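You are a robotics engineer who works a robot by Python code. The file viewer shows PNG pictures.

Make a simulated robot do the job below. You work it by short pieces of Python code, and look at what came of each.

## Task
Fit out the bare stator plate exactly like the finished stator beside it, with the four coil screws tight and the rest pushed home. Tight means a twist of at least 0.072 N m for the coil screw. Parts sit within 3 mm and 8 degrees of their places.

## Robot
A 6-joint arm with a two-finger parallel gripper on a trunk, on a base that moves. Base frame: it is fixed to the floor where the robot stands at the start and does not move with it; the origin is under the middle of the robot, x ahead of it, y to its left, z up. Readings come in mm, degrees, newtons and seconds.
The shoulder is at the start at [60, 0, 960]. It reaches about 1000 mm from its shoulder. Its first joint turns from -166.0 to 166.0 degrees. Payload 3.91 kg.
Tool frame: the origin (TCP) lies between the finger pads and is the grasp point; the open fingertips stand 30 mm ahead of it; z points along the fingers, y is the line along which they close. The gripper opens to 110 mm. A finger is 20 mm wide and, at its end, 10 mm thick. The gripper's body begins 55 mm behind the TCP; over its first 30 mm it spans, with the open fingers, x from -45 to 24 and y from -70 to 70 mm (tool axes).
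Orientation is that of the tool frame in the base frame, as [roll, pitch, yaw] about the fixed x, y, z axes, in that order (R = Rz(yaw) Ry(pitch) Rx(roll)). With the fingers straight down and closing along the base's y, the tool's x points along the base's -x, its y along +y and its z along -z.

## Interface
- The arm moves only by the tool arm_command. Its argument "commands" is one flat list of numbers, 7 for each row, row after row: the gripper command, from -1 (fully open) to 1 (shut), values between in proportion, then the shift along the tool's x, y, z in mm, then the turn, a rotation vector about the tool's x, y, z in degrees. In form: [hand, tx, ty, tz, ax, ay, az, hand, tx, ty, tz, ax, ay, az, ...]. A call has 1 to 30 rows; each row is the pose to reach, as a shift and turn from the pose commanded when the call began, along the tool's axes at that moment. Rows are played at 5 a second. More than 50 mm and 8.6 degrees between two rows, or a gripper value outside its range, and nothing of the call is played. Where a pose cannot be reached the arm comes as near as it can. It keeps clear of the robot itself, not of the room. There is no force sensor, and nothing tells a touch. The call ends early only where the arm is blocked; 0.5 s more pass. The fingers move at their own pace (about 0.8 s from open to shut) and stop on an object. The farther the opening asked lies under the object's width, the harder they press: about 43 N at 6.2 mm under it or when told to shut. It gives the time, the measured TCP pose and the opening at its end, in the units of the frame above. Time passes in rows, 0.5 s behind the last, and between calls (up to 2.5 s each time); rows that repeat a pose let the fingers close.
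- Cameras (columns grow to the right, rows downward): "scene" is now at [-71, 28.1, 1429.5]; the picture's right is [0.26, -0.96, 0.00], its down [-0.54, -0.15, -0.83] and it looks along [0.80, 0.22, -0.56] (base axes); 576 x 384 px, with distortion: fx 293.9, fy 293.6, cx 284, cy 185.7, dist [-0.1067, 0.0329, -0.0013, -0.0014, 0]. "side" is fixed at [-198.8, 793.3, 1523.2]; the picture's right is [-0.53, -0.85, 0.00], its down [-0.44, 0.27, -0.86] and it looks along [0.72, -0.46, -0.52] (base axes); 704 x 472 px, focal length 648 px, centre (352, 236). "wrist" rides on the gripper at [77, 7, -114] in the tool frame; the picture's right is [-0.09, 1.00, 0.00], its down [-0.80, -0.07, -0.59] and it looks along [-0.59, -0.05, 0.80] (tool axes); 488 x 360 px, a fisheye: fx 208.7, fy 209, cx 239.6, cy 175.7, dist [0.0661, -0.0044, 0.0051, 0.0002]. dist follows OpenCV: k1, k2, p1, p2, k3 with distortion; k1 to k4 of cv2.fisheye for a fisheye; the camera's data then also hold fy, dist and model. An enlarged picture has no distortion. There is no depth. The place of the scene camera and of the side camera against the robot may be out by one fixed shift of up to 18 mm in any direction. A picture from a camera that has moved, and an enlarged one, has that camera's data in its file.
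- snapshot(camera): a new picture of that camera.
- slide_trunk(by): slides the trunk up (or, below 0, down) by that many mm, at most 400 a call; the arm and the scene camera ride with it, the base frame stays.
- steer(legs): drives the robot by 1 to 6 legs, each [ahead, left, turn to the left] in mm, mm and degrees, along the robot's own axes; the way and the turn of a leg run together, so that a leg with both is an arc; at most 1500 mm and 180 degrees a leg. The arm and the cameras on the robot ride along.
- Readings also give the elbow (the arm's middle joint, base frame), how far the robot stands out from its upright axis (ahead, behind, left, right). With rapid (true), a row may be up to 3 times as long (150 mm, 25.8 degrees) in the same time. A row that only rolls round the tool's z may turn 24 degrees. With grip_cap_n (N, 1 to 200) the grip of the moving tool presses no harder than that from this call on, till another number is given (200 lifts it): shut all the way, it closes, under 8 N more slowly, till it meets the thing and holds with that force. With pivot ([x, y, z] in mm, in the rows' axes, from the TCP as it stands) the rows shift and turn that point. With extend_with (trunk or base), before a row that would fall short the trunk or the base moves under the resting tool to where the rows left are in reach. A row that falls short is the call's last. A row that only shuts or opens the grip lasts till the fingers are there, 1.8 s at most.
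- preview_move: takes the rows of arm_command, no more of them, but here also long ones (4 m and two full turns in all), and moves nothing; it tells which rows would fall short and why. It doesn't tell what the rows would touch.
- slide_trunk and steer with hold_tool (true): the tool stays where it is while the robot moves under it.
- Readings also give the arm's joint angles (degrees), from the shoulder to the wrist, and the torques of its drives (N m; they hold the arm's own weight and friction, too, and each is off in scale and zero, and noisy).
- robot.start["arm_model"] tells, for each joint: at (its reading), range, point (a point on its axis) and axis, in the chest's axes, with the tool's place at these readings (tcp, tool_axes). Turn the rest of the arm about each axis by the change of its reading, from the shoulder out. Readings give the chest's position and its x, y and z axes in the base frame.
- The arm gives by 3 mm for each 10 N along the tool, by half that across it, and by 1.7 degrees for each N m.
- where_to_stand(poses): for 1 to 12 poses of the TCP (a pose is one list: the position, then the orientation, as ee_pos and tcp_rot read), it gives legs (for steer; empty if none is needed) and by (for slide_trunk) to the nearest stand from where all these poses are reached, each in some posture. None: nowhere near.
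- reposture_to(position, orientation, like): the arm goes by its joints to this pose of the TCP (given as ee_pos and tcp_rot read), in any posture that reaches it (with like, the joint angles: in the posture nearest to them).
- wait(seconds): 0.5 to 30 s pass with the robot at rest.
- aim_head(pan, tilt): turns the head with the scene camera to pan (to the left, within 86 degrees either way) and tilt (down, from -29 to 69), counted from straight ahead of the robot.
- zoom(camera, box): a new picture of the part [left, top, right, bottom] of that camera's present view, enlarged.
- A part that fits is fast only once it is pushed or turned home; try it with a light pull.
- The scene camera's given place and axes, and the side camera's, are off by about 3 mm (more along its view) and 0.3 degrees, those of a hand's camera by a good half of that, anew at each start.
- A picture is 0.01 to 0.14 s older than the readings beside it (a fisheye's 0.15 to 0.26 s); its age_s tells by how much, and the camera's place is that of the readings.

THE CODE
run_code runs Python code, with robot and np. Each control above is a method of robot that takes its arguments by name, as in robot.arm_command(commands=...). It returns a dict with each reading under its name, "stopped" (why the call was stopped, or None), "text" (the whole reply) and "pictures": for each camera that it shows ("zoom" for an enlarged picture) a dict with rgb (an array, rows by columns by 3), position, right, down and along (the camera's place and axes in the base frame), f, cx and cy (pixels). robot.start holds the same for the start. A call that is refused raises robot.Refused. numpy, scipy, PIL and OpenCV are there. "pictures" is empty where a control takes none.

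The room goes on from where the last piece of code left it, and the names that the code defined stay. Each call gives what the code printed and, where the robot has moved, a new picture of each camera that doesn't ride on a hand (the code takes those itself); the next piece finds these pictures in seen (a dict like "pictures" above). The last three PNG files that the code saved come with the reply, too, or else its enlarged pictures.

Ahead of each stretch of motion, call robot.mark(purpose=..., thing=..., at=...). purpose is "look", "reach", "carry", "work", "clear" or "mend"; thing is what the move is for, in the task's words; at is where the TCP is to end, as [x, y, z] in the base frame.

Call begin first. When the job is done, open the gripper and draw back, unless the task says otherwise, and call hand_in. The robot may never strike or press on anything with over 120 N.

Request:
begin()

```text
The code runs in /workdir/runs/start0.
clock: 0.0
ee_pos: [63.8, 328.6, 1181.4]
tcp_rot: [-180.0, 0.0, 180.0]
gripper_width: 109.7
joint angles: [-100.7, 1.1, 0.0, 81.6, 0.0, 97.3, 100.7]
joint torques: [-0.35, -6.58, -0.28, -8.87, -0.79, -0.05, 0.07]
elbow: [64.8, -42.9, 1389.3]
trunk travel left (down, up): [-375.0, 165.0]
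robot x, y, heading: [-4.2, -2.6, -0.0]
stands out: [280.0, 280.0, 399.0, 280.0]
chest position: [1.2, -0.2, 959.3]
chest axes: [[1.0, 0.0, 0.0005], [0.0, 1.0, -0.0006], [-0.0005, 0.0006, 1.0]]
head pan, tilt: [15.3, 34.2]
at 0 s; pictures: scene, side
```

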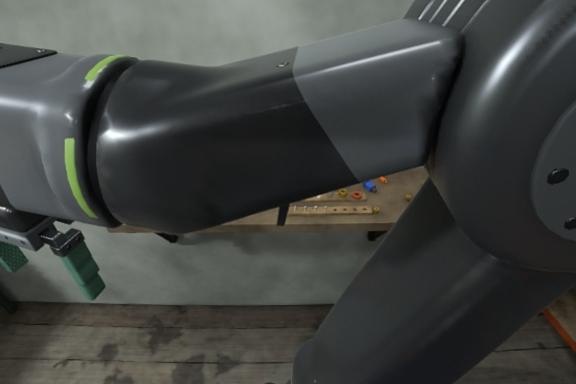

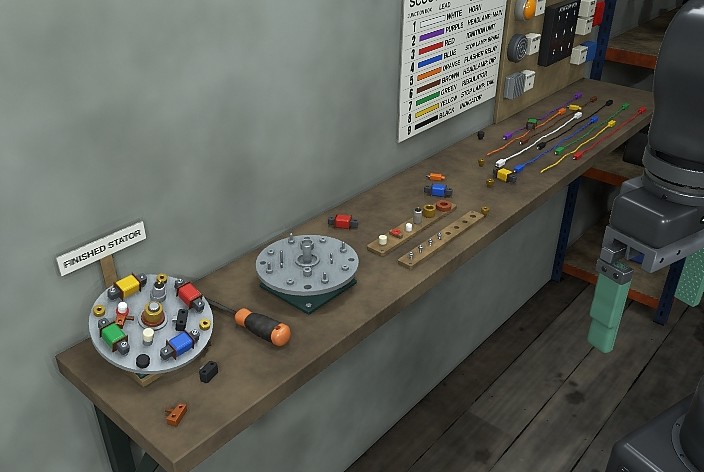

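```python
print(robot.start.keys())
print(robot.start['arm_model'])
print(robot.start['text'])
import inspect
print([m for m in dir(robot) if not m.startswith('_')])
from PIL import Image
def save(im,name): Image.fromarray(im).save(name)
z=robot.zoom(camera='side',box=[80,260,230,390])
p=z['pictures']['zoom']; print({k:(v if k!='rgb' else v.shape) for k,v in p.items()})
save(p['rgb'],'a.png')
z=robot.zoom(camera='side',box=[240,210,380,320]);save(z['pictures']['zoom']['rgb'],'b.png')
z=robot.zoom(camera='side',box=[360,160,520,280]);save(z['pictures']['zoom']['rgb'],'c.png')
```

```text
dict_keys(['stopped', 'text', 'clock', 'ee_pos', 'tcp_rot', 'gripper_width', 'joint angles', 'joint torques', 'elbow', 'trunk travel left (down, up)', 'robot x, y, heading', 'stands out', 'chest position', 'chest axes', 'head pan, tilt', 'pictures', 'arm_model'])
{'at': [-100.71, 1.1, 0.0, 81.6, 0.0, 97.3, 100.71], 'range': [[-164.0, 164.0], [-84.0, 118.0], [0.0, 0.0], [2.0, 152.0], [-164.0, 164.0], [-115.0, 115.0], [-172.0, 172.0]], 'point': [[60.4, -0.5, -179.9], [60.5, -0.6, 0.1], [60.1, 1.8, 129.1], [68.5, -41.9, 430.9], [46.1, 76.7, 396.1], [64.9, 327.4, 427.3], [64.9, 327.4, 357.3]], 'axis': [[-0.0005, 0.0006, -1.0], [-0.9826, -0.1859, 0.0004], [0.0, 0.0, 0.0], [-0.9826, -0.1859, 0.0004], [-0.1843, 0.9745, 0.1277], [-0.9826, -0.1859, 0.0004], [-0.0005, 0.0007, -1.0]], 'slides': [False, False, False, False, False, False, False], 'tcp': [64.8, 327.5, 222.3], 'tool_axes': [[-1.0, 0.0, 0.0005], [0.0, 1.0, 0.0007], [-0.0005, 0.0007, -1.0]]}
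clock: 0.0
ee_pos: [63.8, 328.6, 1181.4]
tcp_rot: [-180.0, 0.0, 180.0]
gripper_width: 109.7
joint angles: [-100.7, 1.1, 0.0, 81.6, 0.0, 97.3, 100.7]
joint torques: [-0.35, -6.58, -0.28, -8.87, -0.79, -0.05, 0.07]
elbow: [64.8, -42.9, 1389.3]
trunk travel left (down, up): [-375.0, 165.0]
robot x, y, heading: [-4.2, -2.6, -0.0]
stands out: [280.0, 280.0, 399.0, 280.0]
chest position: [1.2, -0.2, 959.3]
chest axes: [[1.0, 0.0, 0.0005], [0.0, 1.0, -0.0006], [-0.0005, 0.0006, 1.0]]
head pan, tilt: [15.3, 34.2]
['Refused', 'start']
{'position': array([-198.8,  793.3, 1523.2]), 'right': array([-0.5318, -0.8468,  0.    ]), 'down': array([-0.4376,  0.2748, -0.8561]), 'along': array([ 0.725 , -0.4553, -0.5168]), 'f': 2354.2, 'cx': 1067.3, 'cy': -87.1, 'age_s': 0.04, 'rgb': (472, 704, 3)}
at 0 s; pictures: a.png, b.png, c.png
```

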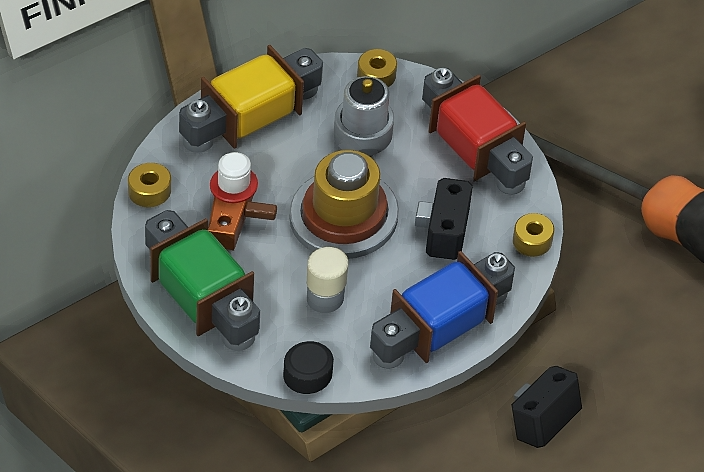

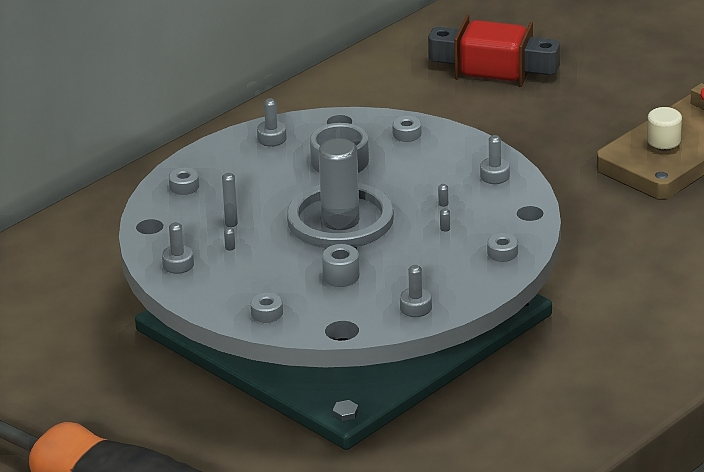

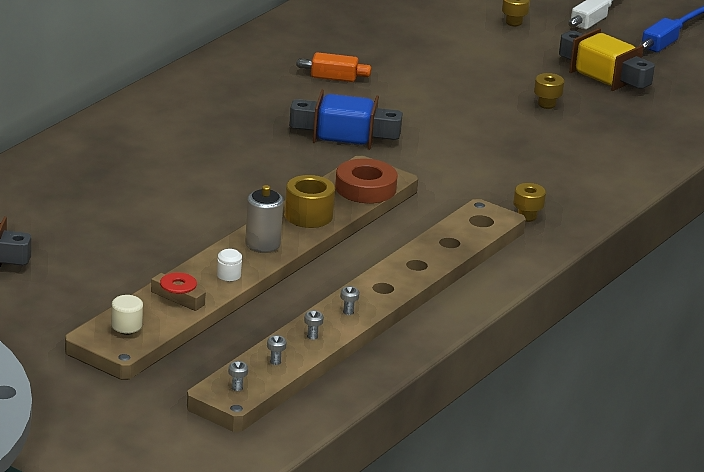

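```python
def zm(cam,box,name=None):
    z=robot.zoom(camera=cam,box=box); p=z['pictures']['zoom']
    if name: save(p['rgb'],name)
    return p
zm('side',[460,80,660,214],'a.png')
zm('side',[140,330,290,430],'b.png')
zm('side',[195,280,315,360],'c.png')
```

```text
at 0 s; pictures: a.png, b.png, c.png
```

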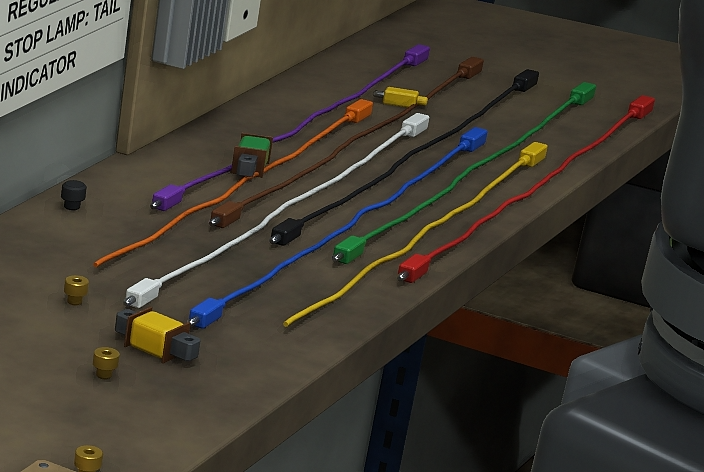

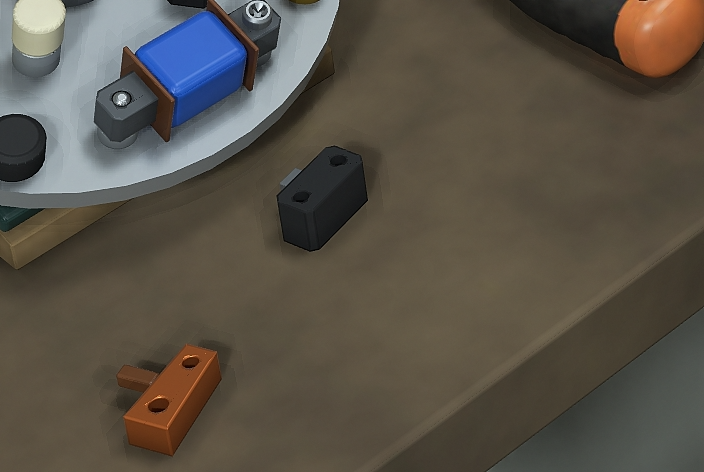

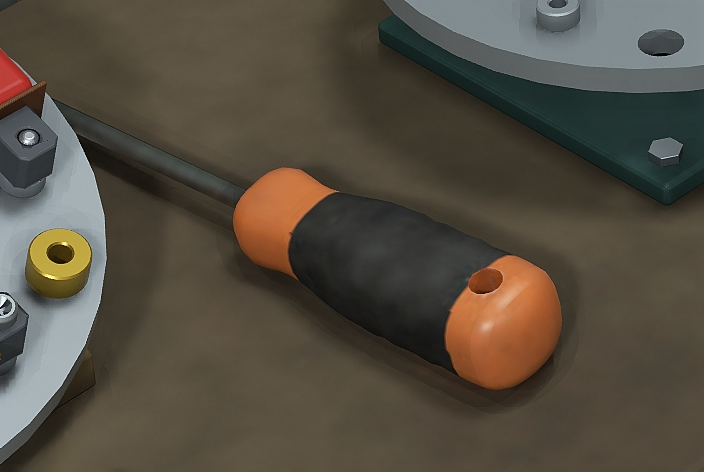

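```python
zm('side',[85,268,165,322],'a.png')
zm('side',[140,268,220,322],'b.png')
zm('side',[85,300,185,372],'c.png')
```

```text
at 0 s; pictures: a.png, b.png, c.png
```

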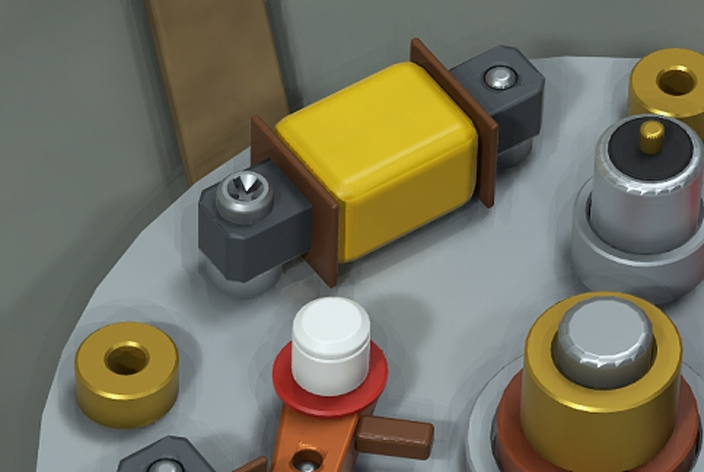

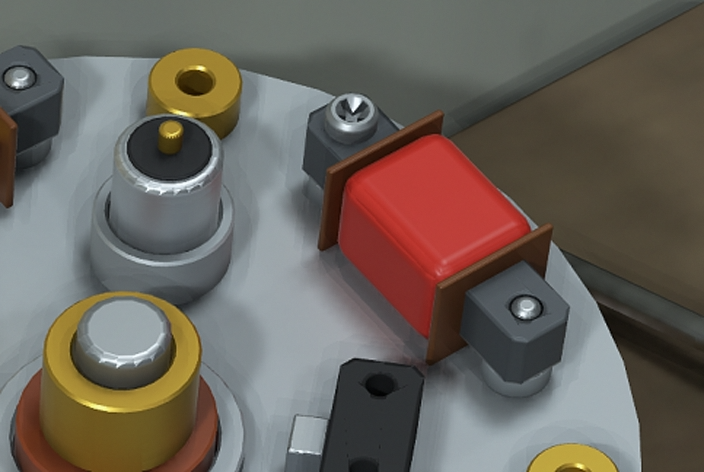

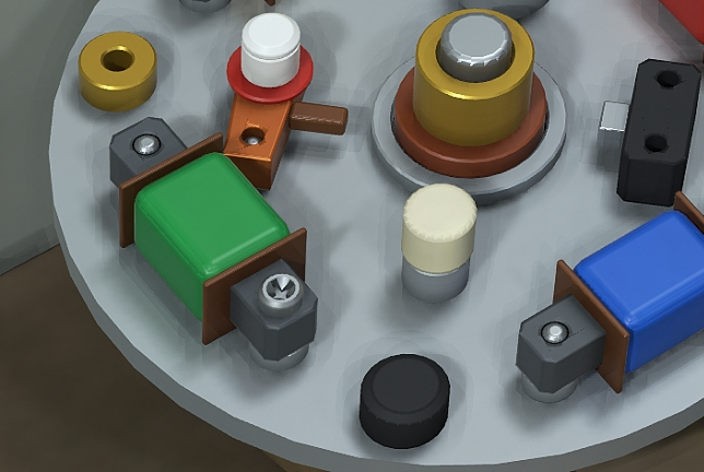

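```python
S0=robot.start['pictures']
for k,p in S0.items(): print(k,{a:(v if a!='rgb' else v.shape) for a,v in p.items()})
pa=zm('scene',[280,160,420,240],'a.png')
pb=zm('side',[360,160,520,280])
w=robot.snapshot(camera='wrist')['pictures']['wrist']; save(w['rgb'],'b.png')
print({a:(v if a!='rgb' else v.shape) for a,v in w.items()})
print({a:(v if a!='rgb' else v.shape) for a,v in pa.items()})
```

```text
scene {'position': array([ -71. ,   28.1, 1429.5]), 'right': array([ 2.631e-01, -9.648e-01,  8.000e-04]), 'down': array([-0.5415, -0.1483, -0.8275]), 'along': array([ 0.7985,  0.2173, -0.5615]), 'f': 293.9, 'cx': 284.0, 'cy': 185.7, 'fy': 293.6, 'dist': array([-0.1067,  0.0329, -0.0013, -0.0014,  0.    ]), 'model': 'radial', 'age_s': 0.029, 'rgb': (384, 576, 3)}
wrist {'position': array([ -15.7,  334.5, 1296.3]), 'right': array([8.790e-02, 9.961e-01, 1.000e-04]), 'down': array([ 0.8005, -0.0707,  0.5951]), 'along': array([ 0.5929, -0.0522, -0.8036]), 'f': 208.7, 'cx': 239.6, 'cy': 175.7, 'fy': 209.0, 'dist': array([ 0.0661, -0.0044,  0.0051,  0.0002]), 'model': 'fisheye', 'age_s': 0.227, 'rgb': (360, 488, 3)}
side {'position': array([-198.8,  793.3, 1523.2]), 'right': array([-0.5318, -0.8468,  0.    ]), 'down': array([-0.4376,  0.2748, -0.8561]), 'along': array([ 0.725 , -0.4553, -0.5168]), 'f': 648.4, 'cx': 352.0, 'cy': 236.0, 'age_s': 0.04, 'rgb': (472, 704, 3)}
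{'position': array([ -15.7,  334.5, 1296.3]), 'right': array([8.790e-02, 9.961e-01, 1.000e-04]), 'down': array([ 0.8005, -0.0707,  0.5951]), 'along': array([ 0.5929, -0.0522, -0.8036]), 'f': 208.7, 'cx': 239.6, 'cy': 175.7, 'fy': 209.0, 'dist': array([ 0.0661, -0.0044,  0.0051,  0.0002]), 'model': 'fisheye', 'age_s': 0.227, 'rgb': (360, 488, 3)}
{'position': array([ -71. ,   28.1, 1429.5]), 'right': array([ 2.631e-01, -9.648e-01,  8.000e-04]), 'down': array([-0.5415, -0.1483, -0.8275]), 'along': array([ 0.7985,  0.2173, -0.5615]), 'f': 1176.1, 'cx': 15.7, 'cy': 132.4, 'age_s': 0.029, 'rgb': (384, 576, 3)}
at 0 s; pictures: a.png, b.png
```

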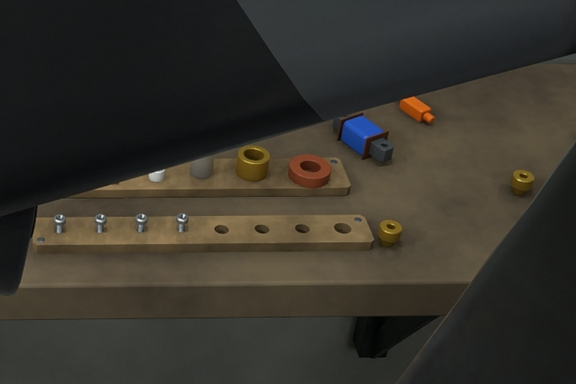

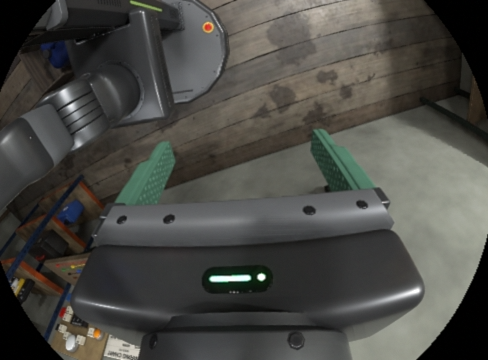

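```python
import cv2
from scipy.spatial.transform import Rotation as Rot
np.set_printoptions(precision=2,suppress=True,linewidth=150)
def ray(p,u,v):
    fx=p['f'];fy=p.get('fy',fx)
    if 'dist' in p and p.get('model') is not None:
        K=np.array([[fx,0,p['cx']],[0,fy,p['cy']],[0,0,1.]])
        pt=np.array([[[u,v]]],float)
        if p['model']=='fisheye': x,y=cv2.fisheye.undistortPoints(pt,K,np.array(p['dist'],float))[0,0]
        else: x,y=cv2.undistortPoints(pt,K,np.array(p['dist'],float))[0,0]
    else: x=(u-p['cx'])/fx;y=(v-p['cy'])/fy
    d=np.array(p['along'])+x*np.array(p['right'])+y*np.array(p['down'])
    return np.array(p['position'],float),d/np.linalg.norm(d)
def proj(p,X):
    X=np.atleast_2d(np.array(X,float))-np.array(p['position'])
    c=np.stack([X@p['right'],X@p['down'],X@p['along']],1)
    fx=p['f'];fy=p.get('fy',fx)
    if 'dist' in p and p.get('model') is not None:
        K=np.array([[fx,0,p['cx']],[0,fy,p['cy']],[0,0,1.]])
        if p['model']=='fisheye': uv=cv2.fisheye.projectPoints(c[:,None,:],np.zeros(3),np.zeros(3),K,np.array(p['dist'],float))[0][:,0]
        else: uv=cv2.projectPoints(c,np.zeros(3),np.zeros(3),K,np.array(p['dist'],float))[0][:,0]
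    else: uv=np.stack([p['cx']+fx*c[:,0]/c[:,2],p['cy']+fy*c[:,1]/c[:,2]],1)
    return uv if len(uv)>1 else uv[0]
def onz(p,u,v,z):
    o,d=ray(p,u,v); return o+d*(z-o[2])/d[2]
def tri(*obs):
    A=np.zeros((3,3));b=np.zeros(3);rs=[]
    for p,u,v in obs:
        o,d=ray(p,u,v);M=np.eye(3)-np.outer(d,d);A+=M;b+=M@o;rs.append((o,M))
    X=np.linalg.solve(A,b)
    return X,[round(float(np.linalg.norm(M@(X-o))),2) for o,M in rs]
for a,b in [((221,229),(383,288)),((342,228),(481,221)),((59,218),(238,367)),((181,217),(349,292)),((390,227),(530,190)),((522,176),(549,81)),((309,165),(366,172)),((41,240),(236,408))]:
    print(tri((pa,*a),(pb,*b)))
```

```text
(array([621.03,  59.99, 879.66]), [4.26, 4.26])
(array([646.64, -26.2 , 879.38]), [3.99, 3.99])
(array([587.01, 175.11, 891.4 ]), [4.64, 4.64])
(array([612.45,  89.31, 891.2 ]), [4.37, 4.37])
(array([647.  , -59.19, 887.49]), [3.64, 3.64])
(array([ 739.59, -157.34,  886.7 ]), [4.0, 4.0])
(array([705.47,   3.03, 890.04]), [4.28, 4.28])
(array([573.98, 185.16, 879.21]), [4.34, 4.34])
at 0 s; pictures: none, as the robot has not moved
```

```python
ps=S0['side']
pts=dict(plate=(307,263,905),fin=(152,320,915),red=(343,219,885),blue=(438,188,885),yellow=(505,173,885),green=(532,122,885),grom=(481,133,885),b1=(481,160,885),b2=(490,181,885),b3=(485,209,885),pick=(209,367,885),arm=(177,410,880),hand=(280,333,885),hand2=(243,316,885),felt=(382,238,892),seal=(443,205,888),scr1=(414,254,890),edge1=(176,470,870),edge2=(560,210,870),corner=(57,356,870),wall=(480,131,870))
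for k,(u,v,z) in pts.items(): print(k,onz(ps,u,v,z))
zm('side',[0,200,400,470],'a.png')
zm('side',[380,0,704,220],'b.png')
zm('side',[360,195,440,250],'c.png')
```

```text
plate [633.4  362.38 905.  ]
fin [607.68 639.72 915.  ]
red [761.5  211.39 885.  ]
blue [767.96 -34.26 885.  ]
yellow [ 746.14 -210.19  885.  ]
green [ 941.24 -493.77  885.  ]
grom [ 955.42 -325.25  885.  ]
b1 [ 828.7  -211.96  885.  ]
b2 [ 733.59 -153.31  885.  ]
b3 [642.32 -56.18 885.  ]
pick [498.72 596.2  885.  ]
arm [448.33 661.47 880.  ]
hand [512.35 476.45 885.  ]
hand2 [580.88 507.19 885.  ]
felt [650.65 193.46 892.  ]
seal [697.25   9.38 888.  ]
scr1 [576.65 174.07 890.  ]
edge1 [363.96 693.41 870.  ]
edge2 [ 575.54 -205.8   870.  ]
corner [658.25 774.75 870.  ]
wall [ 994.55 -358.74  870.  ]
at 0 s; pictures: a.png, b.png, c.png
```

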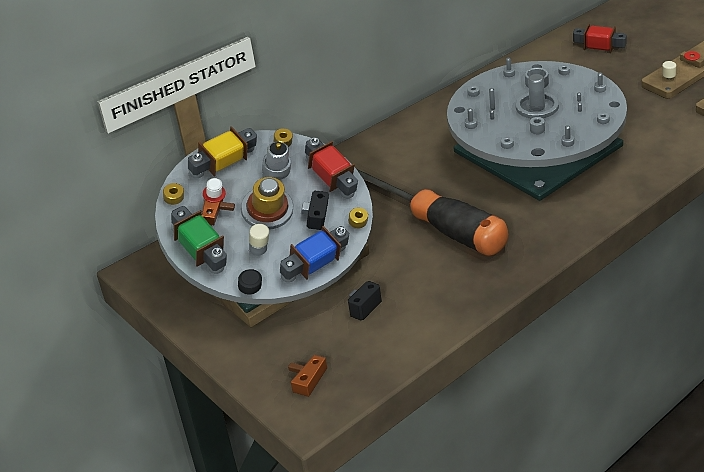

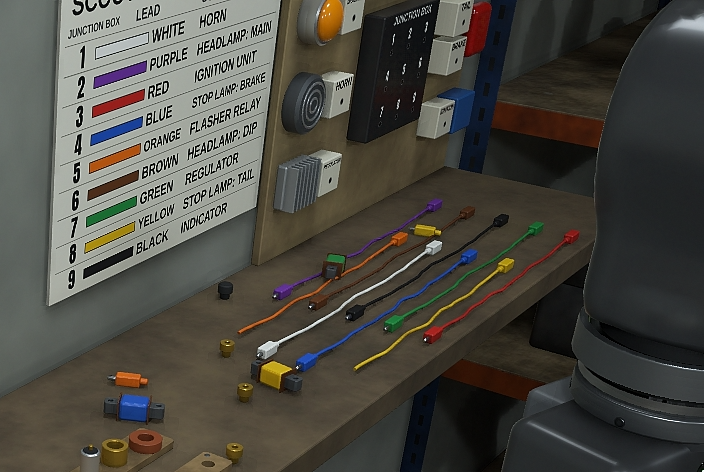

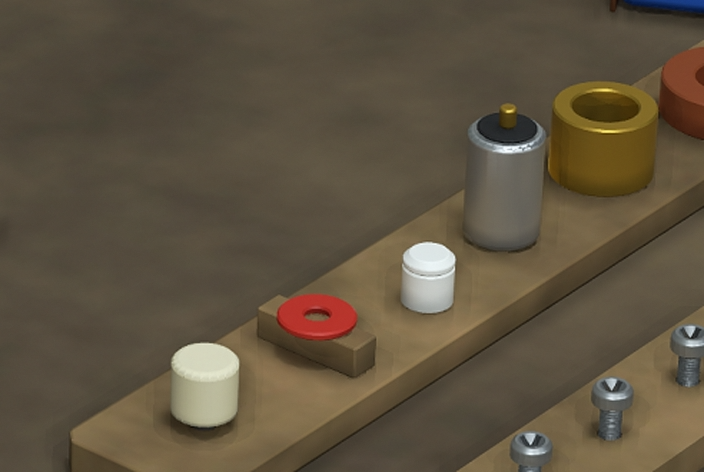

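```python
for uv in [(20,286),(470,281)]: print('scene edge',onz(pa,*uv,870))
p1=zm('side',[40,330,240,470],'a.png')
p2=zm('side',[440,100,600,220],'b.png')
p3=zm('scene',[100,200,420,384],'c.png')
```

```text
scene edge [537.94 190.55 870.  ]
scene edge [ 627.98 -118.23  870.  ]
at 0 s; pictures: a.png, b.png, c.png
```

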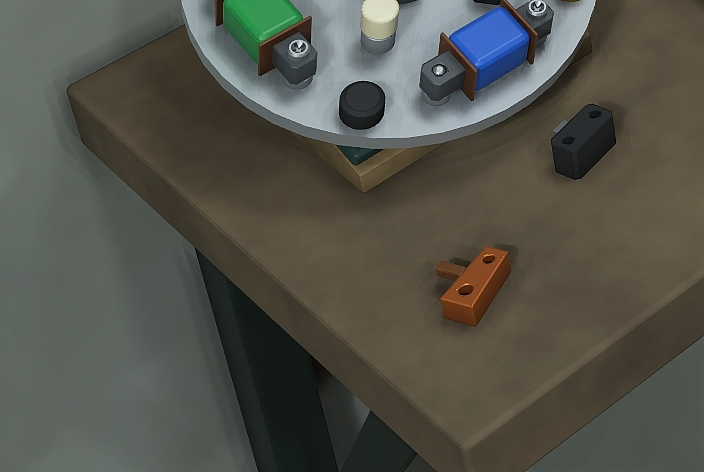

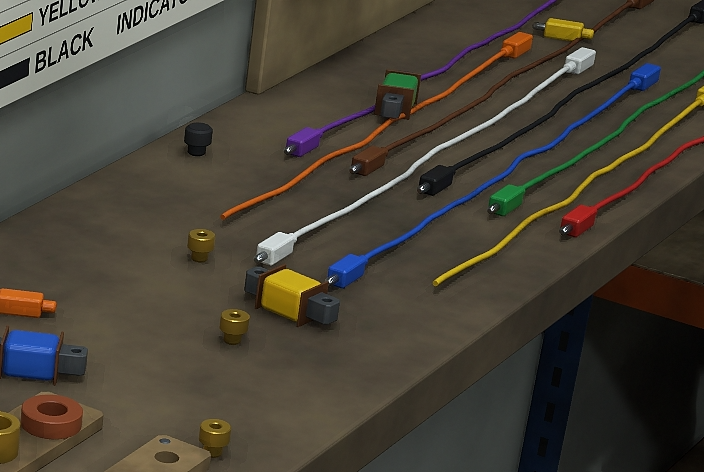

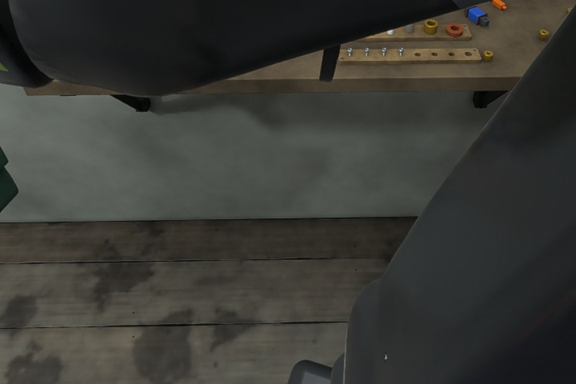

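```python
TH=np.radians(16.3)
N=np.array([np.cos(TH),np.sin(TH),0]);U=np.array([-np.sin(TH),np.cos(TH),0]);Z=np.array([0,0,1.])
def B(X): X=np.array(X,float); return np.stack([X@N,X@U,X@Z],-1)
def W(n,u,z): return n*N+u*U+z*Z
for nm,p,uv in [('corner',p1,(467,449)),('edge',p1,(703,272)),('back',p1,(68,90)),('edge',p2,(295,470)),('edge',p2,(700,172)),('wallbench',p2,(2,222)),('wallbench',p2,(246,93)),('board',p2,(262,93)),('board',p2,(400,14)),('e',pa,(20,286)),('e',pa,(470,281))]:
    print(nm,B(onz(p,*uv,870)))
print('floor/wall',B(onz(p3,10,222,0)),B(onz(p3,400,217,0)))
for k,(u,v,z) in pts.items(): print(k,B(onz(ps,u,v,z)))
def rpy(R): return Rot.from_matrix(R).as_euler('xyz',degrees=True)
def Rof(r): return Rot.from_euler('xyz',r,degrees=True).as_matrix()
poses=[list(onz(ps,*pts[k])+[0,0,30])+[180,0,180+16] for k in ['green','grom','arm','plate','hand','red']]
r=robot.where_to_stand(poses=poses);print(r['text'])
```

```text
corner [554.22 558.86 870.  ]
edge [556.35 444.95 870.  ]
back [849.14 560.8  870.  ]
edge [ 559.25 -248.2   870.  ]
edge [ 562.62 -766.96  870.  ]
wallbench [ 855.11 -402.31  870.  ]
wallbench [ 855.72 -692.82  870.  ]
board [ 847.4 -700.2  870. ]
board [ 853.62 -909.33  870.  ]
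e [569.8  31.9 870. ]
e [ 569.55 -289.73  870.  ]
floor/wall [ 883.14 1053.      0.  ] [ 878.7  -191.79    0.  ]
plate [709.65 170.04 905.  ]
fin [762.8  443.45 915.  ]
red [790.22 -10.83 885.  ]
blue [ 727.48 -248.42  885.  ]
yellow [ 657.16 -411.16  885.  ]
green [ 764.83 -738.1   885.  ]
grom [ 825.73 -580.33  885.  ]
b1 [ 735.9  -436.03  885.  ]
b2 [ 661.07 -353.05  885.  ]
b3 [ 600.74 -234.2   885.  ]
pick [646.01 432.26 885.  ]
arm [615.96 509.05 880.  ]
hand [625.48 313.5  885.  ]
hand2 [699.88 323.77 885.  ]
felt [678.79   3.07 892.  ]
seal [ 671.85 -186.69  888.  ]
scr1 [602.32   5.23 890.  ]
edge1 [543.95 563.39 870.  ]
edge2 [ 494.65 -359.07  870.  ]
corner [849.23 558.86 870.  ]
wall [ 853.89 -623.46  870.  ]
legs: [[525.0, 75.0, 0.0]]
by: 0.0
at 0 s; pictures: scene, side
```

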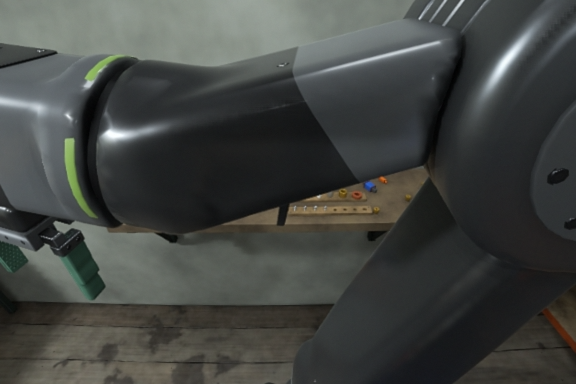

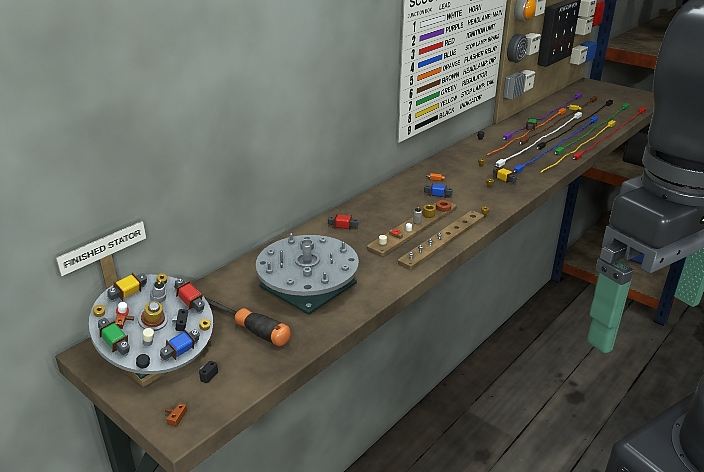

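```python
AM=robot.start['arm_model']
q0=np.array(AM['at']);PT=np.array(AM['point']);AX=np.array(AM['axis']);RG=np.array(AM['range'])
def fk(q):
    R=np.eye(3);t=np.zeros(3);pts_=[]
    for i in range(7):
        pts_.append(R@PT[i]+t)
        if i==2: continue
        a=AX[i]/np.linalg.norm(AX[i]);Ri=Rot.from_rotvec(a*np.radians(q[i]-q0[i])).as_matrix()
        t=t+R@(PT[i]-Ri@PT[i]);R=R@Ri
    return R@np.array(AM['tcp'])+t, R@np.array(AM['tool_axes']).T, np.array(pts_)
from scipy.optimize import least_squares
IDX=[0,1,3,4,5,6]
def ik(pos,R,chest,head,qi):
    Rc=Rot.from_euler('z',head,degrees=True).as_matrix()
    p=Rc.T@(np.array(pos)-chest);Rt=Rc.T@R
    def f(x):
        q=np.zeros(7);q[IDX]=x;pp,RR,_=fk(q)
        return np.r_[pp-p,200*Rot.from_matrix(Rt.T@RR).as_rotvec()]
    x0=np.clip(np.array(qi,float)[IDX],RG[IDX,0]+.1,RG[IDX,1]-.1)
    s=least_squares(f,x0,bounds=(RG[IDX,0],RG[IDX,1]))
    q=np.zeros(7);q[IDX]=s.x
    return q,np.linalg.norm(s.fun)
def Rdown(yaw):
    # yaw: heading (deg, base) toward which the camera looks (tool -x)
    return Rof([180,0,180+yaw])
print(Rdown(0))
for q4 in [2,10,20,40]:
    q=np.array([0,60,0,q4,0,90,0.]);p,R,P=fk(q);print(q4,np.linalg.norm(P[5]-P[1]))
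tg=dict(green=(765,-738,915),grom=(826,-580,915),arm=(616,509,905),plate=(710,170,940),hand=(625,313,900),yellow=(657,-411,915))
for n0,u0,zc in [(270,-130,960),(270,-130,1060),(300,-130,1100),(270,-100,1100)]:
    print(n0,u0,zc)
    for k,v in tg.items():
        ch=W(n0,u0,zc);d=W(*v)-ch;az=np.degrees(np.arctan2(d[1],d[0]))-16.3
        q,e=ik(W(*v),Rdown(16.3),ch,16.3,[-az,45,0,60,0,70,az]);print('  ',k,q,round(e,1))
```

```text
[[-1.  0.  0.]
 [ 0.  1.  0.]
 [ 0.  0. -1.]]
2 790.8659111910258
10 781.0652281629492
20 763.5540416072128
40 711.5816844961078
270 -130 960
   green [ 49.42  68.8    0.    19.88   0.    91.28 -49.42] 0.0
   grom [ 36.61  55.23   0.    47.13  -0.01  77.61 -36.61] 0.0
   arm [-71.29  60.51   0.    38.47  -0.04  81.05  71.29] 0.0
   plate [-46.13  31.45   0.    85.55  -0.05  63.01  46.15] 0.0
   hand [-63.45  39.86   0.    78.96  -0.05  61.2   63.48] 0.0
   yellow [ 31.94  27.7    0.    96.49  -0.02  55.77 -31.93] 0.0
270 -130 1060
   green [ 49.42  73.37   0.    26.43   0.    80.17 -49.42] 0.0
   grom [ 36.62  61.63   0.    51.58  -0.01  66.75 -36.61] 0.0
   arm [-71.28  66.58   0.    42.9   -0.04  70.55  71.29] 0.0
   plate [-46.12  40.53   0.    90.59  -0.06  48.89  46.16] 0.0
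   hand [-63.45  48.93   0.    82.43  -0.05  48.66  63.48] 0.0
   yellow [ 31.95  38.73   0.   100.84  -0.02  40.4  -31.93] 0.0
300 -130 1100
   green [ 51.22  73.1    0.    33.78   0.    73.08 -51.22] 0.0
   grom [ 38.21  62.28   0.    57.82  -0.01  59.86 -38.21] 0.0
   arm [-73.65  68.1    0.    46.84  -0.04  65.09  73.66] 0.0
   plate [-48.82  43.     0.    95.77  -0.07  41.25  48.87] 0.0
   hand [-66.44  51.86   0.    85.89  -0.06  42.27  66.48] 0.0
   yellow [ 34.21  42.38   0.   105.34  -0.02  32.24 -34.19] 0.0
270 -100 1100
   green [ 50.87  81.32   0.    15.73   0.    82.91 -50.87] 0.0
   grom [ 38.63  67.32   0.    46.57  -0.01  66.07 -38.63] 0.0
   arm [-70.45  66.18   0.    51.16  -0.04  62.69  70.47] 0.0
   plate [-43.52  43.39   0.    94.85  -0.07  41.76  43.57] 0.0
   hand [-61.91  51.19   0.    87.55  -0.06  41.28  61.96] 0.0
   yellow [ 35.23  45.21   0.    97.95  -0.02  36.8  -35.22] 0.0
at 0 s; pictures: none, as the robot has not moved
```

```python
st=robot.start
CMD=dict(p=np.array(st['ee_pos'],float),R=Rof(st['tcp_rot']),g=-1.0)
def row(g,p,R,P0=None,R0=None):
    P0=CMD['p'] if P0 is None else P0;R0=CMD['R'] if R0 is None else R0
    return [float(g)]+list(R0.T@(np.array(p)-P0))+list(np.degrees(Rot.from_matrix(R0.T@R).as_rotvec()))
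for d in [700,740,760,775]:
    a=np.radians(20)
    p=np.array([60+d*np.cos(a),d*np.sin(a),910])
    r=robot.preview_move(commands=row(-1,[500,300,1100],Rdown(10))+row(-1,p,Rdown(16)));print(d,r['text'])
for k in ['green','grom','arm','plate','hand','red']:
    r=robot.where_to_stand(poses=[list(onz(ps,*pts[k])+[0,0,30])+[180,0,180+16]]);print(k,r['text'])
```

```text
700 every row is in reach
740 every row is in reach
760 every row is in reach
775 every row is in reach
green legs: [[375.0, -150.0, 0.0]]
by: 0.0
grom legs: [[300.0, -225.0, 0.0]]
by: 0.0
arm legs: [[75.0, 150.0, 0.0]]
by: 0.0
plate legs: [[75.0, 75.0, 0.0]]
by: 0.0
hand legs: [[0.0, 75.0, 0.0]]
by: 0.0
red legs: [[150.0, 0.0, 0.0]]
by: 0.0
at 0 s; pictures: scene, side
```

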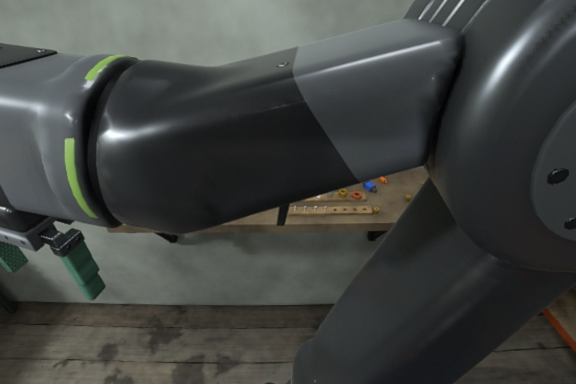

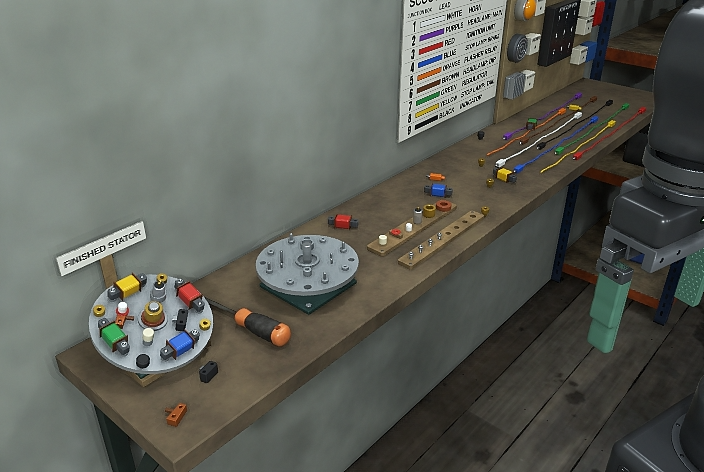

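```python
f1=zm('wrist',[100,120,220,210],'a.png')
f2=zm('wrist',[280,110,400,200],'b.png')
def intool(p,pos,R):
    return R.T@(p['position']-pos), R.T@np.stack([p['right'],p['down'],p['along']],1)
np.set_printoptions(precision=4)
print(intool(w,CMD['p'],CMD['R']));print(intool(f1,CMD['p'],CMD['R']),f1['f'],f1['cx'],f1['cy'])
print(st['ee_pos'],st['tcp_rot'])
np.set_printoptions(precision=2)
for f in (f1,f2):
  for x in (-10,10):
    for y in (-65,-55,55,65):
        print((x,y),proj(f,CMD['p']+CMD['R']@[x,y,30]),end=' ')
  print()
```

```text
(array([  79.5,    5.9, -114.9]), array([[-0.0879, -0.8005, -0.5929],
       [ 0.9961, -0.0707, -0.0522],
       [-0.0001, -0.5951,  0.8036]]))
(array([  79.5,    5.9, -114.9]), array([[-0.0879, -0.8005, -0.5929],
       [ 0.9961, -0.0707, -0.0522],
       [-0.0001, -0.5951,  0.8036]])) 711.9 554.7 287.3
[63.8, 328.6, 1181.4] [-180.0, 0.0, 180.0]
(-10, -65) [296.7  247.96] (-10, -55) [336.99 244.92] (-10, 55) [796.75 210.3 ] (-10, 65) [840.12 207.03] (10, -65) [269.99 174.43] (10, -55) [313.16 170.93] (10, 55) [807.19 130.92] (10, 65) [853.92 127.14] 
(-10, -65) [-362.67  288.62] (-10, -55) [-325.94  285.85] (-10, 55) [ 93.33 254.28] (-10, 65) [132.88 251.3 ] (10, -65) [-387.04  221.57] (10, -55) [-347.67  218.38] (10, 55) [102.85 181.89] (10, 65) [145.46 178.44]
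at 0 s; pictures: a.png, b.png
```

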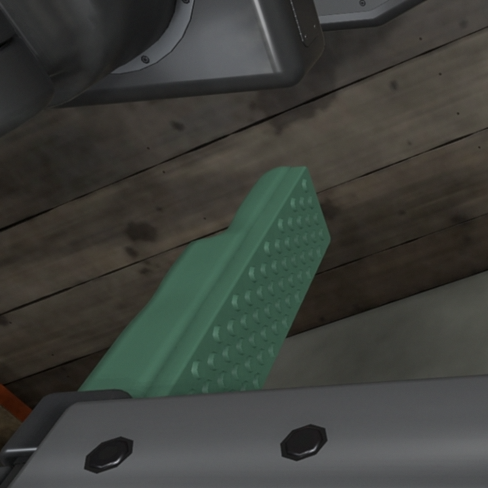

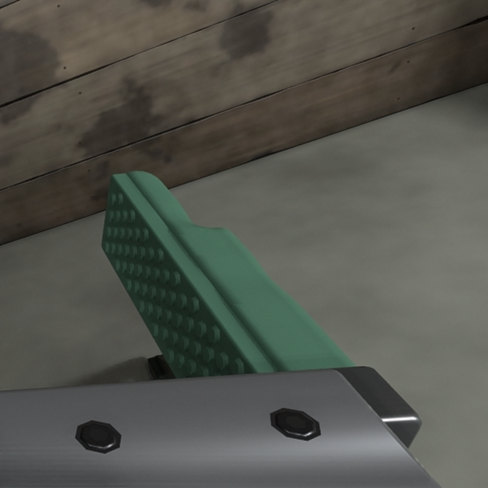

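```python
g1=zm('side',[560,170,704,370],'a.png')
g2=zm('side',[570,280,650,360],'b.png')
for x in (-10,10):
    for y in (55,65):
        print((x,y),proj(g2,CMD['p']+CMD['R']@[x,y,30]))
print(g2['f'],np.linalg.norm(g2['position']-CMD['p']))
```

```text
(-10, 55) [170.45 314.07]
(-10, 65) [124.46 337.03]
(10, 55) [277.47 388.48]
(10, 65) [231.17 412.64]
3825.6 633.8233902279088
at 0 s; pictures: a.png, b.png
```

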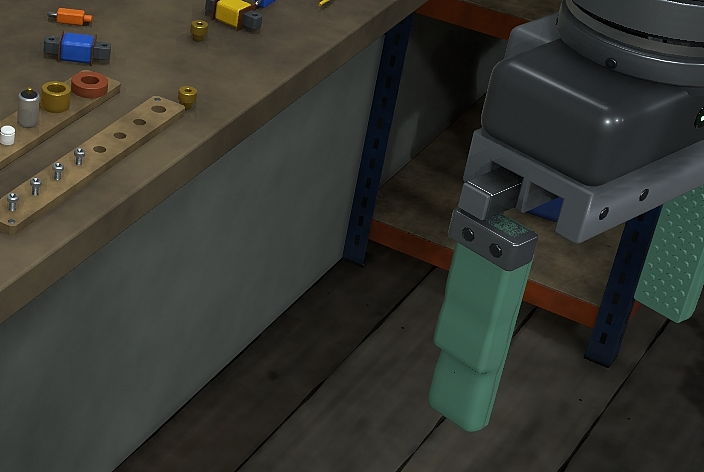

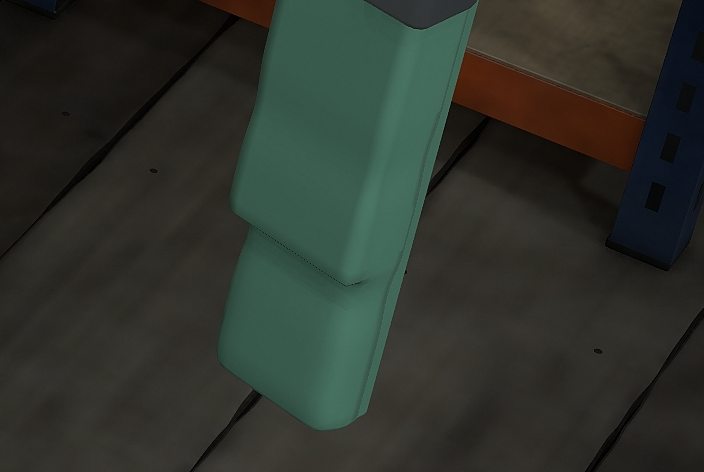

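```python
robot.mark(purpose='reach',thing='stator parts on the bench',at=[361,299,1181])
r=robot.steer(legs=[[297,-30,0]]);print(r['text'])
```

```text
clock: 2.1
ee_pos: [362.0, 297.9, 1180.4]
tcp_rot: [-179.9, 0.1, 179.9]
gripper_width: 109.7
joint angles: [-100.8, 1.1, 0.0, 81.7, 0.0, 97.3, 100.8]
joint torques: [-0.69, -6.21, -0.46, -8.7, -0.92, -0.08, 0.11]
elbow: [367.9, -72.2, 1392.3]
trunk travel left (down, up): [-375.0, 165.0]
robot x, y, heading: [299.0, -29.9, 0.2]
stands out: [280.0, 280.0, 399.0, 280.0]
chest position: [297.5, -30.3, 960.3]
chest axes: [[1.0, -0.0014, 0.0011], [0.0014, 1.0, -0.0007], [-0.001, 0.0007, 1.0]]
head pan, tilt: [15.3, 34.2]
at 2 s; pictures: scene, side
```

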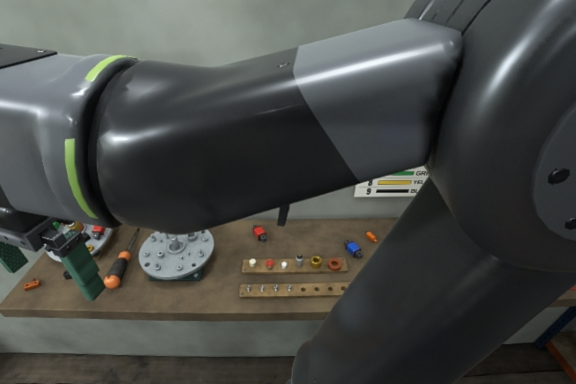

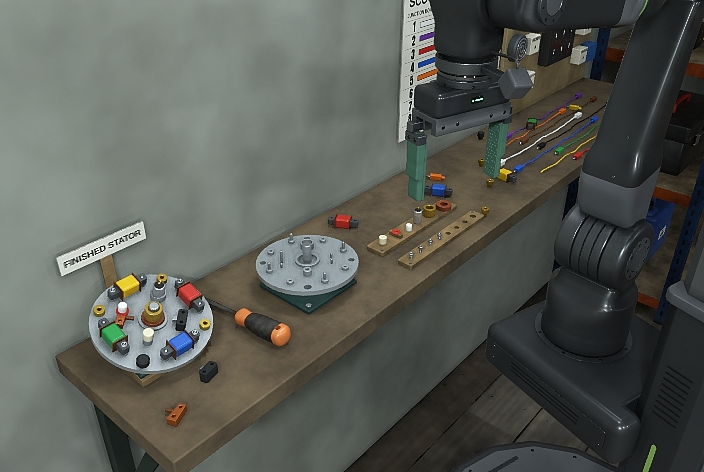

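```python
r1=r
w1=robot.snapshot(camera='wrist')['pictures']['wrist']
np.set_printoptions(precision=4)
print(intool(w1,np.array(r['ee_pos']),Rof(r['tcp_rot'])))
print(w1['position'],w1['right'],w1['down'],w1['along'])
np.set_printoptions(precision=2)
sc1=zm('scene',[125,222,225,290],'a.png')
sc2=zm('scene',[85,220,185,295],'b.png')
sc3=zm('scene',[230,220,380,310],'c.png')
```

```text
(array([  78.3127,    5.8648, -113.5473]), array([[-0.0876, -0.8008, -0.5925],
       [ 0.9962, -0.0697, -0.053 ],
       [ 0.001 , -0.5949,  0.8038]]))
[ 283.5  304.1 1293.8] [ 0.0893  0.996  -0.0026] [ 0.7996 -0.0701  0.5964] [ 0.5938 -0.0554 -0.8027]
at 2 s; pictures: a.png, b.png, c.png
```

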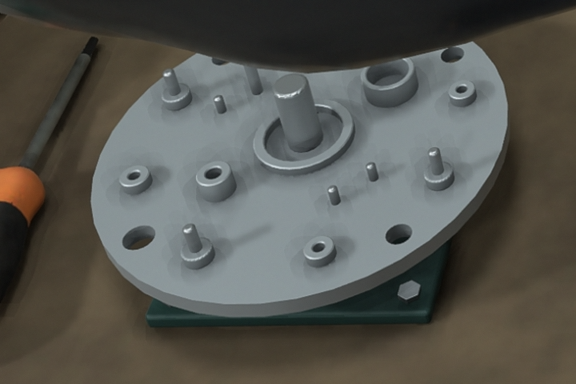

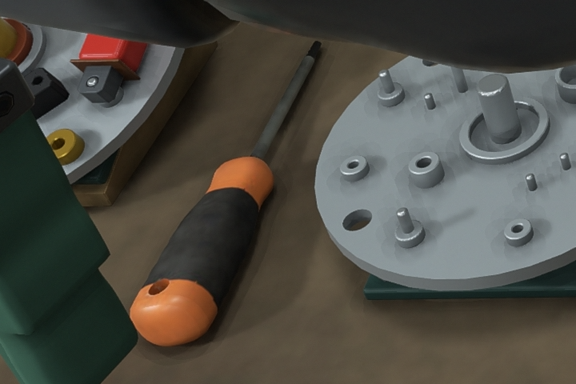

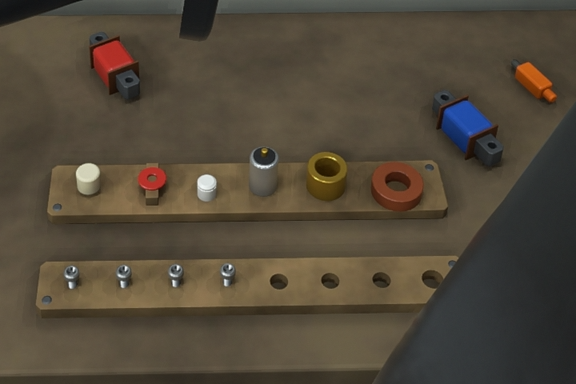

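```python
sd1=zm('side',[250,225,366,303],'a.png')
print(sd1['f'])
sd2=zm('side',[85,268,220,378],'b.png')
```

```text
3923.7
at 2 s; pictures: a.png, b.png
```

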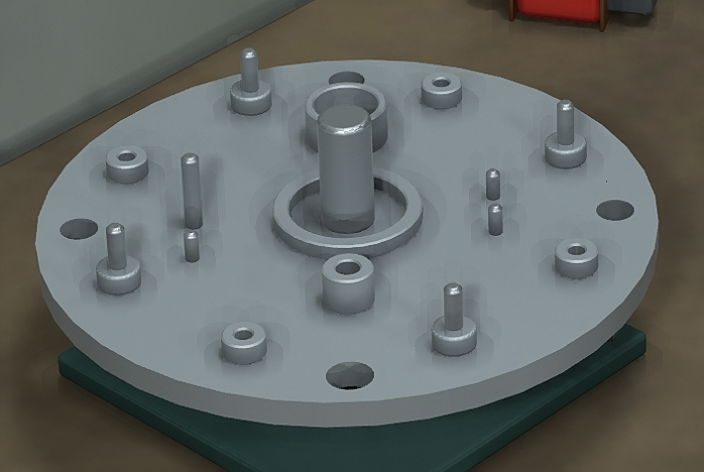

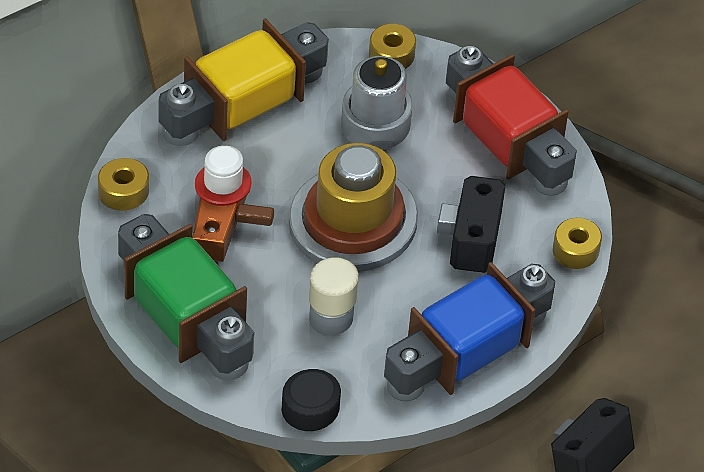

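```python
obs1=dict(hG=((350,375),(138,237)),hF=((615,210),(399,234)),hC=((347,79),(452,54)),
 sG=((243,335),(135,175)),sB=((577,250),(319,246)),sR=((441,84),(461,89)),
 pG=((115,227),(168,72)),pB=((453,287),(189,226)),pR=((566,104),(434,150)),
 felt=((348,267),(213,173)),k1=((495,207),(333,189)),k2=((492,172),(371,165)),a2=((191,234),(218,98)),shaft=((344,119),(291,83)),cup=((346,101),(388,73)),ring=((348,208),(304,134)))
P3={}
for k,(a,b) in obs1.items():
    X,e=tri((sd1,*a),(sc1,*b));P3[k]=X;print(k,X,B(X),e)
c=(P3['hG']+P3['hC'])/2;print(c)
for k,X in P3.items():
    d=X-c;print(k,round(np.hypot(d[0],d[1]),1),round(np.degrees(np.arctan2(d[1],d[0])),1),round(d[2],1))
```

```text
hG [558.93 404.64 920.32] [650.04 231.5  920.32] [4.84, 4.84]
hF [589.38 302.62 919.67] [650.62 125.04 919.67] [4.48, 4.48]
hC [691.09 332.6  920.59] [756.66 125.26 920.59] [4.6, 4.6]
sG [583.85 423.12 925.44] [679.13 242.24 925.44] [4.88, 4.88]
sB [570.71 326.88 925.62] [639.52 153.56 925.62] [4.79, 4.79]
sR [666.86 314.33 925.49] [728.27 114.53 925.49] [4.69, 4.69]
pG [630.55 436.9  938.6 ] [727.83 242.37 938.6 ] [4.75, 4.75]
pB [556.96 373.89 938.49] [639.51 202.54 938.49] [4.89, 4.89]
pR [619.9  299.95 938.26] [679.17 113.91 938.26] [4.66, 4.66]
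felt [589.7  387.7  930.96] [674.82 206.61 930.96] [4.65, 4.65]
k1 [597.82 336.61 927.8 ] [668.27 155.3  927.8 ] [4.38, 4.38]
k2 [613.78 328.16 927.92] [681.22 142.7  927.92] [4.44, 4.44]
a2 [630.82 414.44 928.19] [721.78 220.73 928.19] [4.74, 4.74]
shaft [625.88 368.34 953.27] [704.1  177.87 953.27] [5.13, 5.13]
cup [662.84 347.56 931.82] [733.75 147.55 931.82] [3.89, 3.89]
ring [625.13 368.52 923.82] [703.43 178.25 923.82] [4.69, 4.69]
[625.01 368.62 920.45]
hG 75.3 151.4 -0.1
hF 75.0 -118.4 -0.8
hC 75.3 -28.6 0.1
sG 68.3 127.1 5.0
sB 68.5 -142.5 5.2
sR 68.5 -52.4 5.0
pG 68.5 85.4 18.1
pB 68.3 175.6 18.0
pR 68.9 -94.3 17.8
felt 40.1 151.6 10.5
k1 42.0 -130.4 7.3
k2 42.0 -105.5 7.5
a2 46.2 82.8 7.7
shaft 0.9 -17.8 32.8
cup 43.3 -29.1 11.4
ring 0.2 -41.4 3.4
at 2 s; pictures: none, as the robot has not moved
```

```python
g3=zm('side',[395,120,520,205],'a.png')
g4=zm('scene',[40,230,140,305],'b.png')
Pm=np.array(r1['ee_pos']);Rm=Rof(r1['tcp_rot'])
for g in (g3,g4):
  for x in (-10,10):
    for y in (-56,56):
        print((x,y),proj(g,Pm+Rm@[x,y,30]),end=' ')
  print(g['f'])
g5=zm('side',[150,350,240,430],'c.png')
```

```text
(-10, -56) [452.56 298.73] (-10, 56) [ 71.98 414.73] (10, -56) [509.67 330.34] (10, 56) [125.78 450.49] 3600.6
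(-10, -56) [409.39 274.41] (-10, 56) [ 48.93 176.71] (10, -56) [343.89 346.9 ] (10, 56) [-29.   239.21] 1352.6
at 2 s; pictures: a.png, b.png, c.png
```

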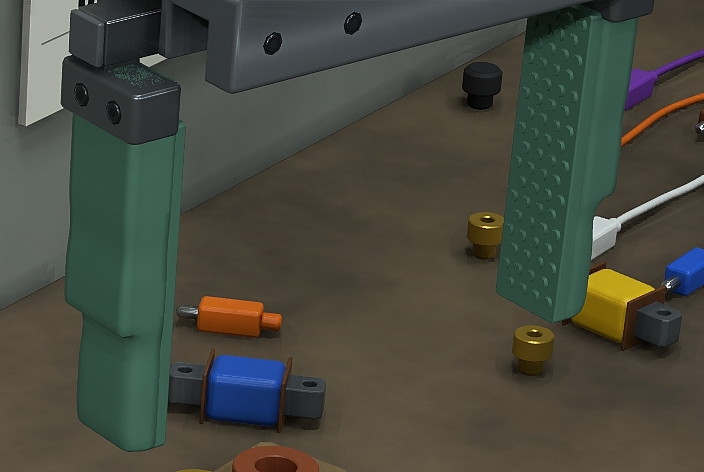

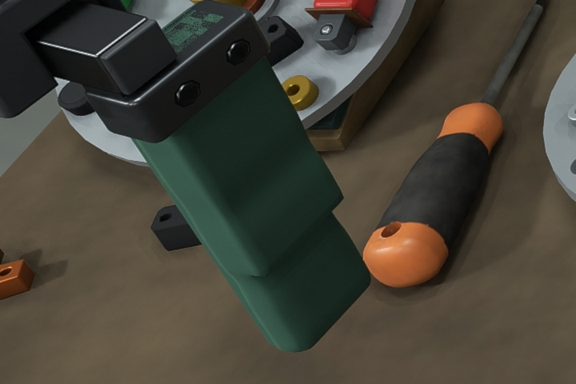

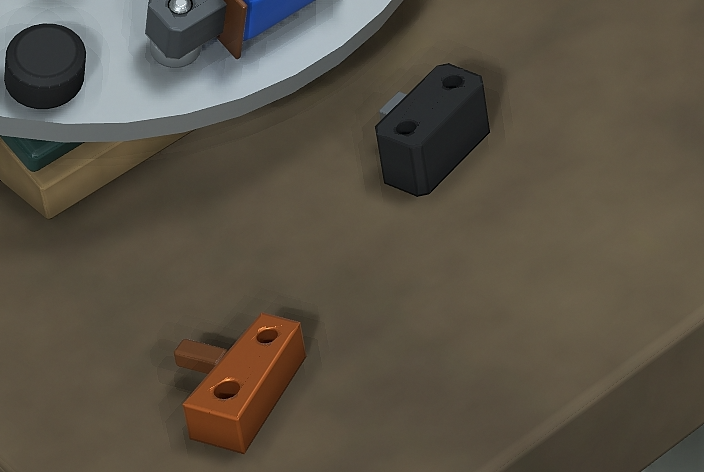

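```python
P0_=np.array(st['ee_pos']);R0_=Rof(st['tcp_rot'])
dat=[(g3,Pm+Rm@[-10,-55.5,30],(497,291)),(g3,Pm+Rm@[10,-55.5,30],(555,321)),(g3,Pm+Rm@[10,55.5,30],(165,444)),(g2,P0_+R0_@[10,55.5,30],(368,413))]
s=least_squares(lambda d:np.concatenate([proj(p,X+d)-np.array(uv) for p,X,uv in dat]),np.zeros(3));print(s.x,s.fun)
dS=s.x
def shifted(p,d):
    q=dict(p);q['position']=p['position']-d;return q
print('scene finger',proj(shifted(g4,dS),[Pm+Rm@[10,-65,30],Pm+Rm@[-10,-65,30],Pm+Rm@[10,-55,30]]))
print(tri((shifted(g5,dS),406,128),(shifted(g4,dS),166,217)))
print(tri((shifted(g5,dS),267,335),(shifted(g4,dS),4,272)))
print(tri((shifted(sd1,dS),350,375),(shifted(sc1,dS),138,237)))
```

```text
[-17.05   3.18   9.88] [-3.21 -0.12 -2.05  2.09  1.12  0.57  2.49 -1.6 ]
scene finger [[286.46 395.27]
 [359.37 315.38]
 [248.71 383.88]]
(array([516.83, 603.14, 876.12]), [5.39, 5.39])
(array([474.13, 653.44, 871.77]), [5.43, 5.43])
(array([575.98, 401.46, 910.44]), [4.84, 4.84])
at 2 s; pictures: none, as the robot has not moved
```

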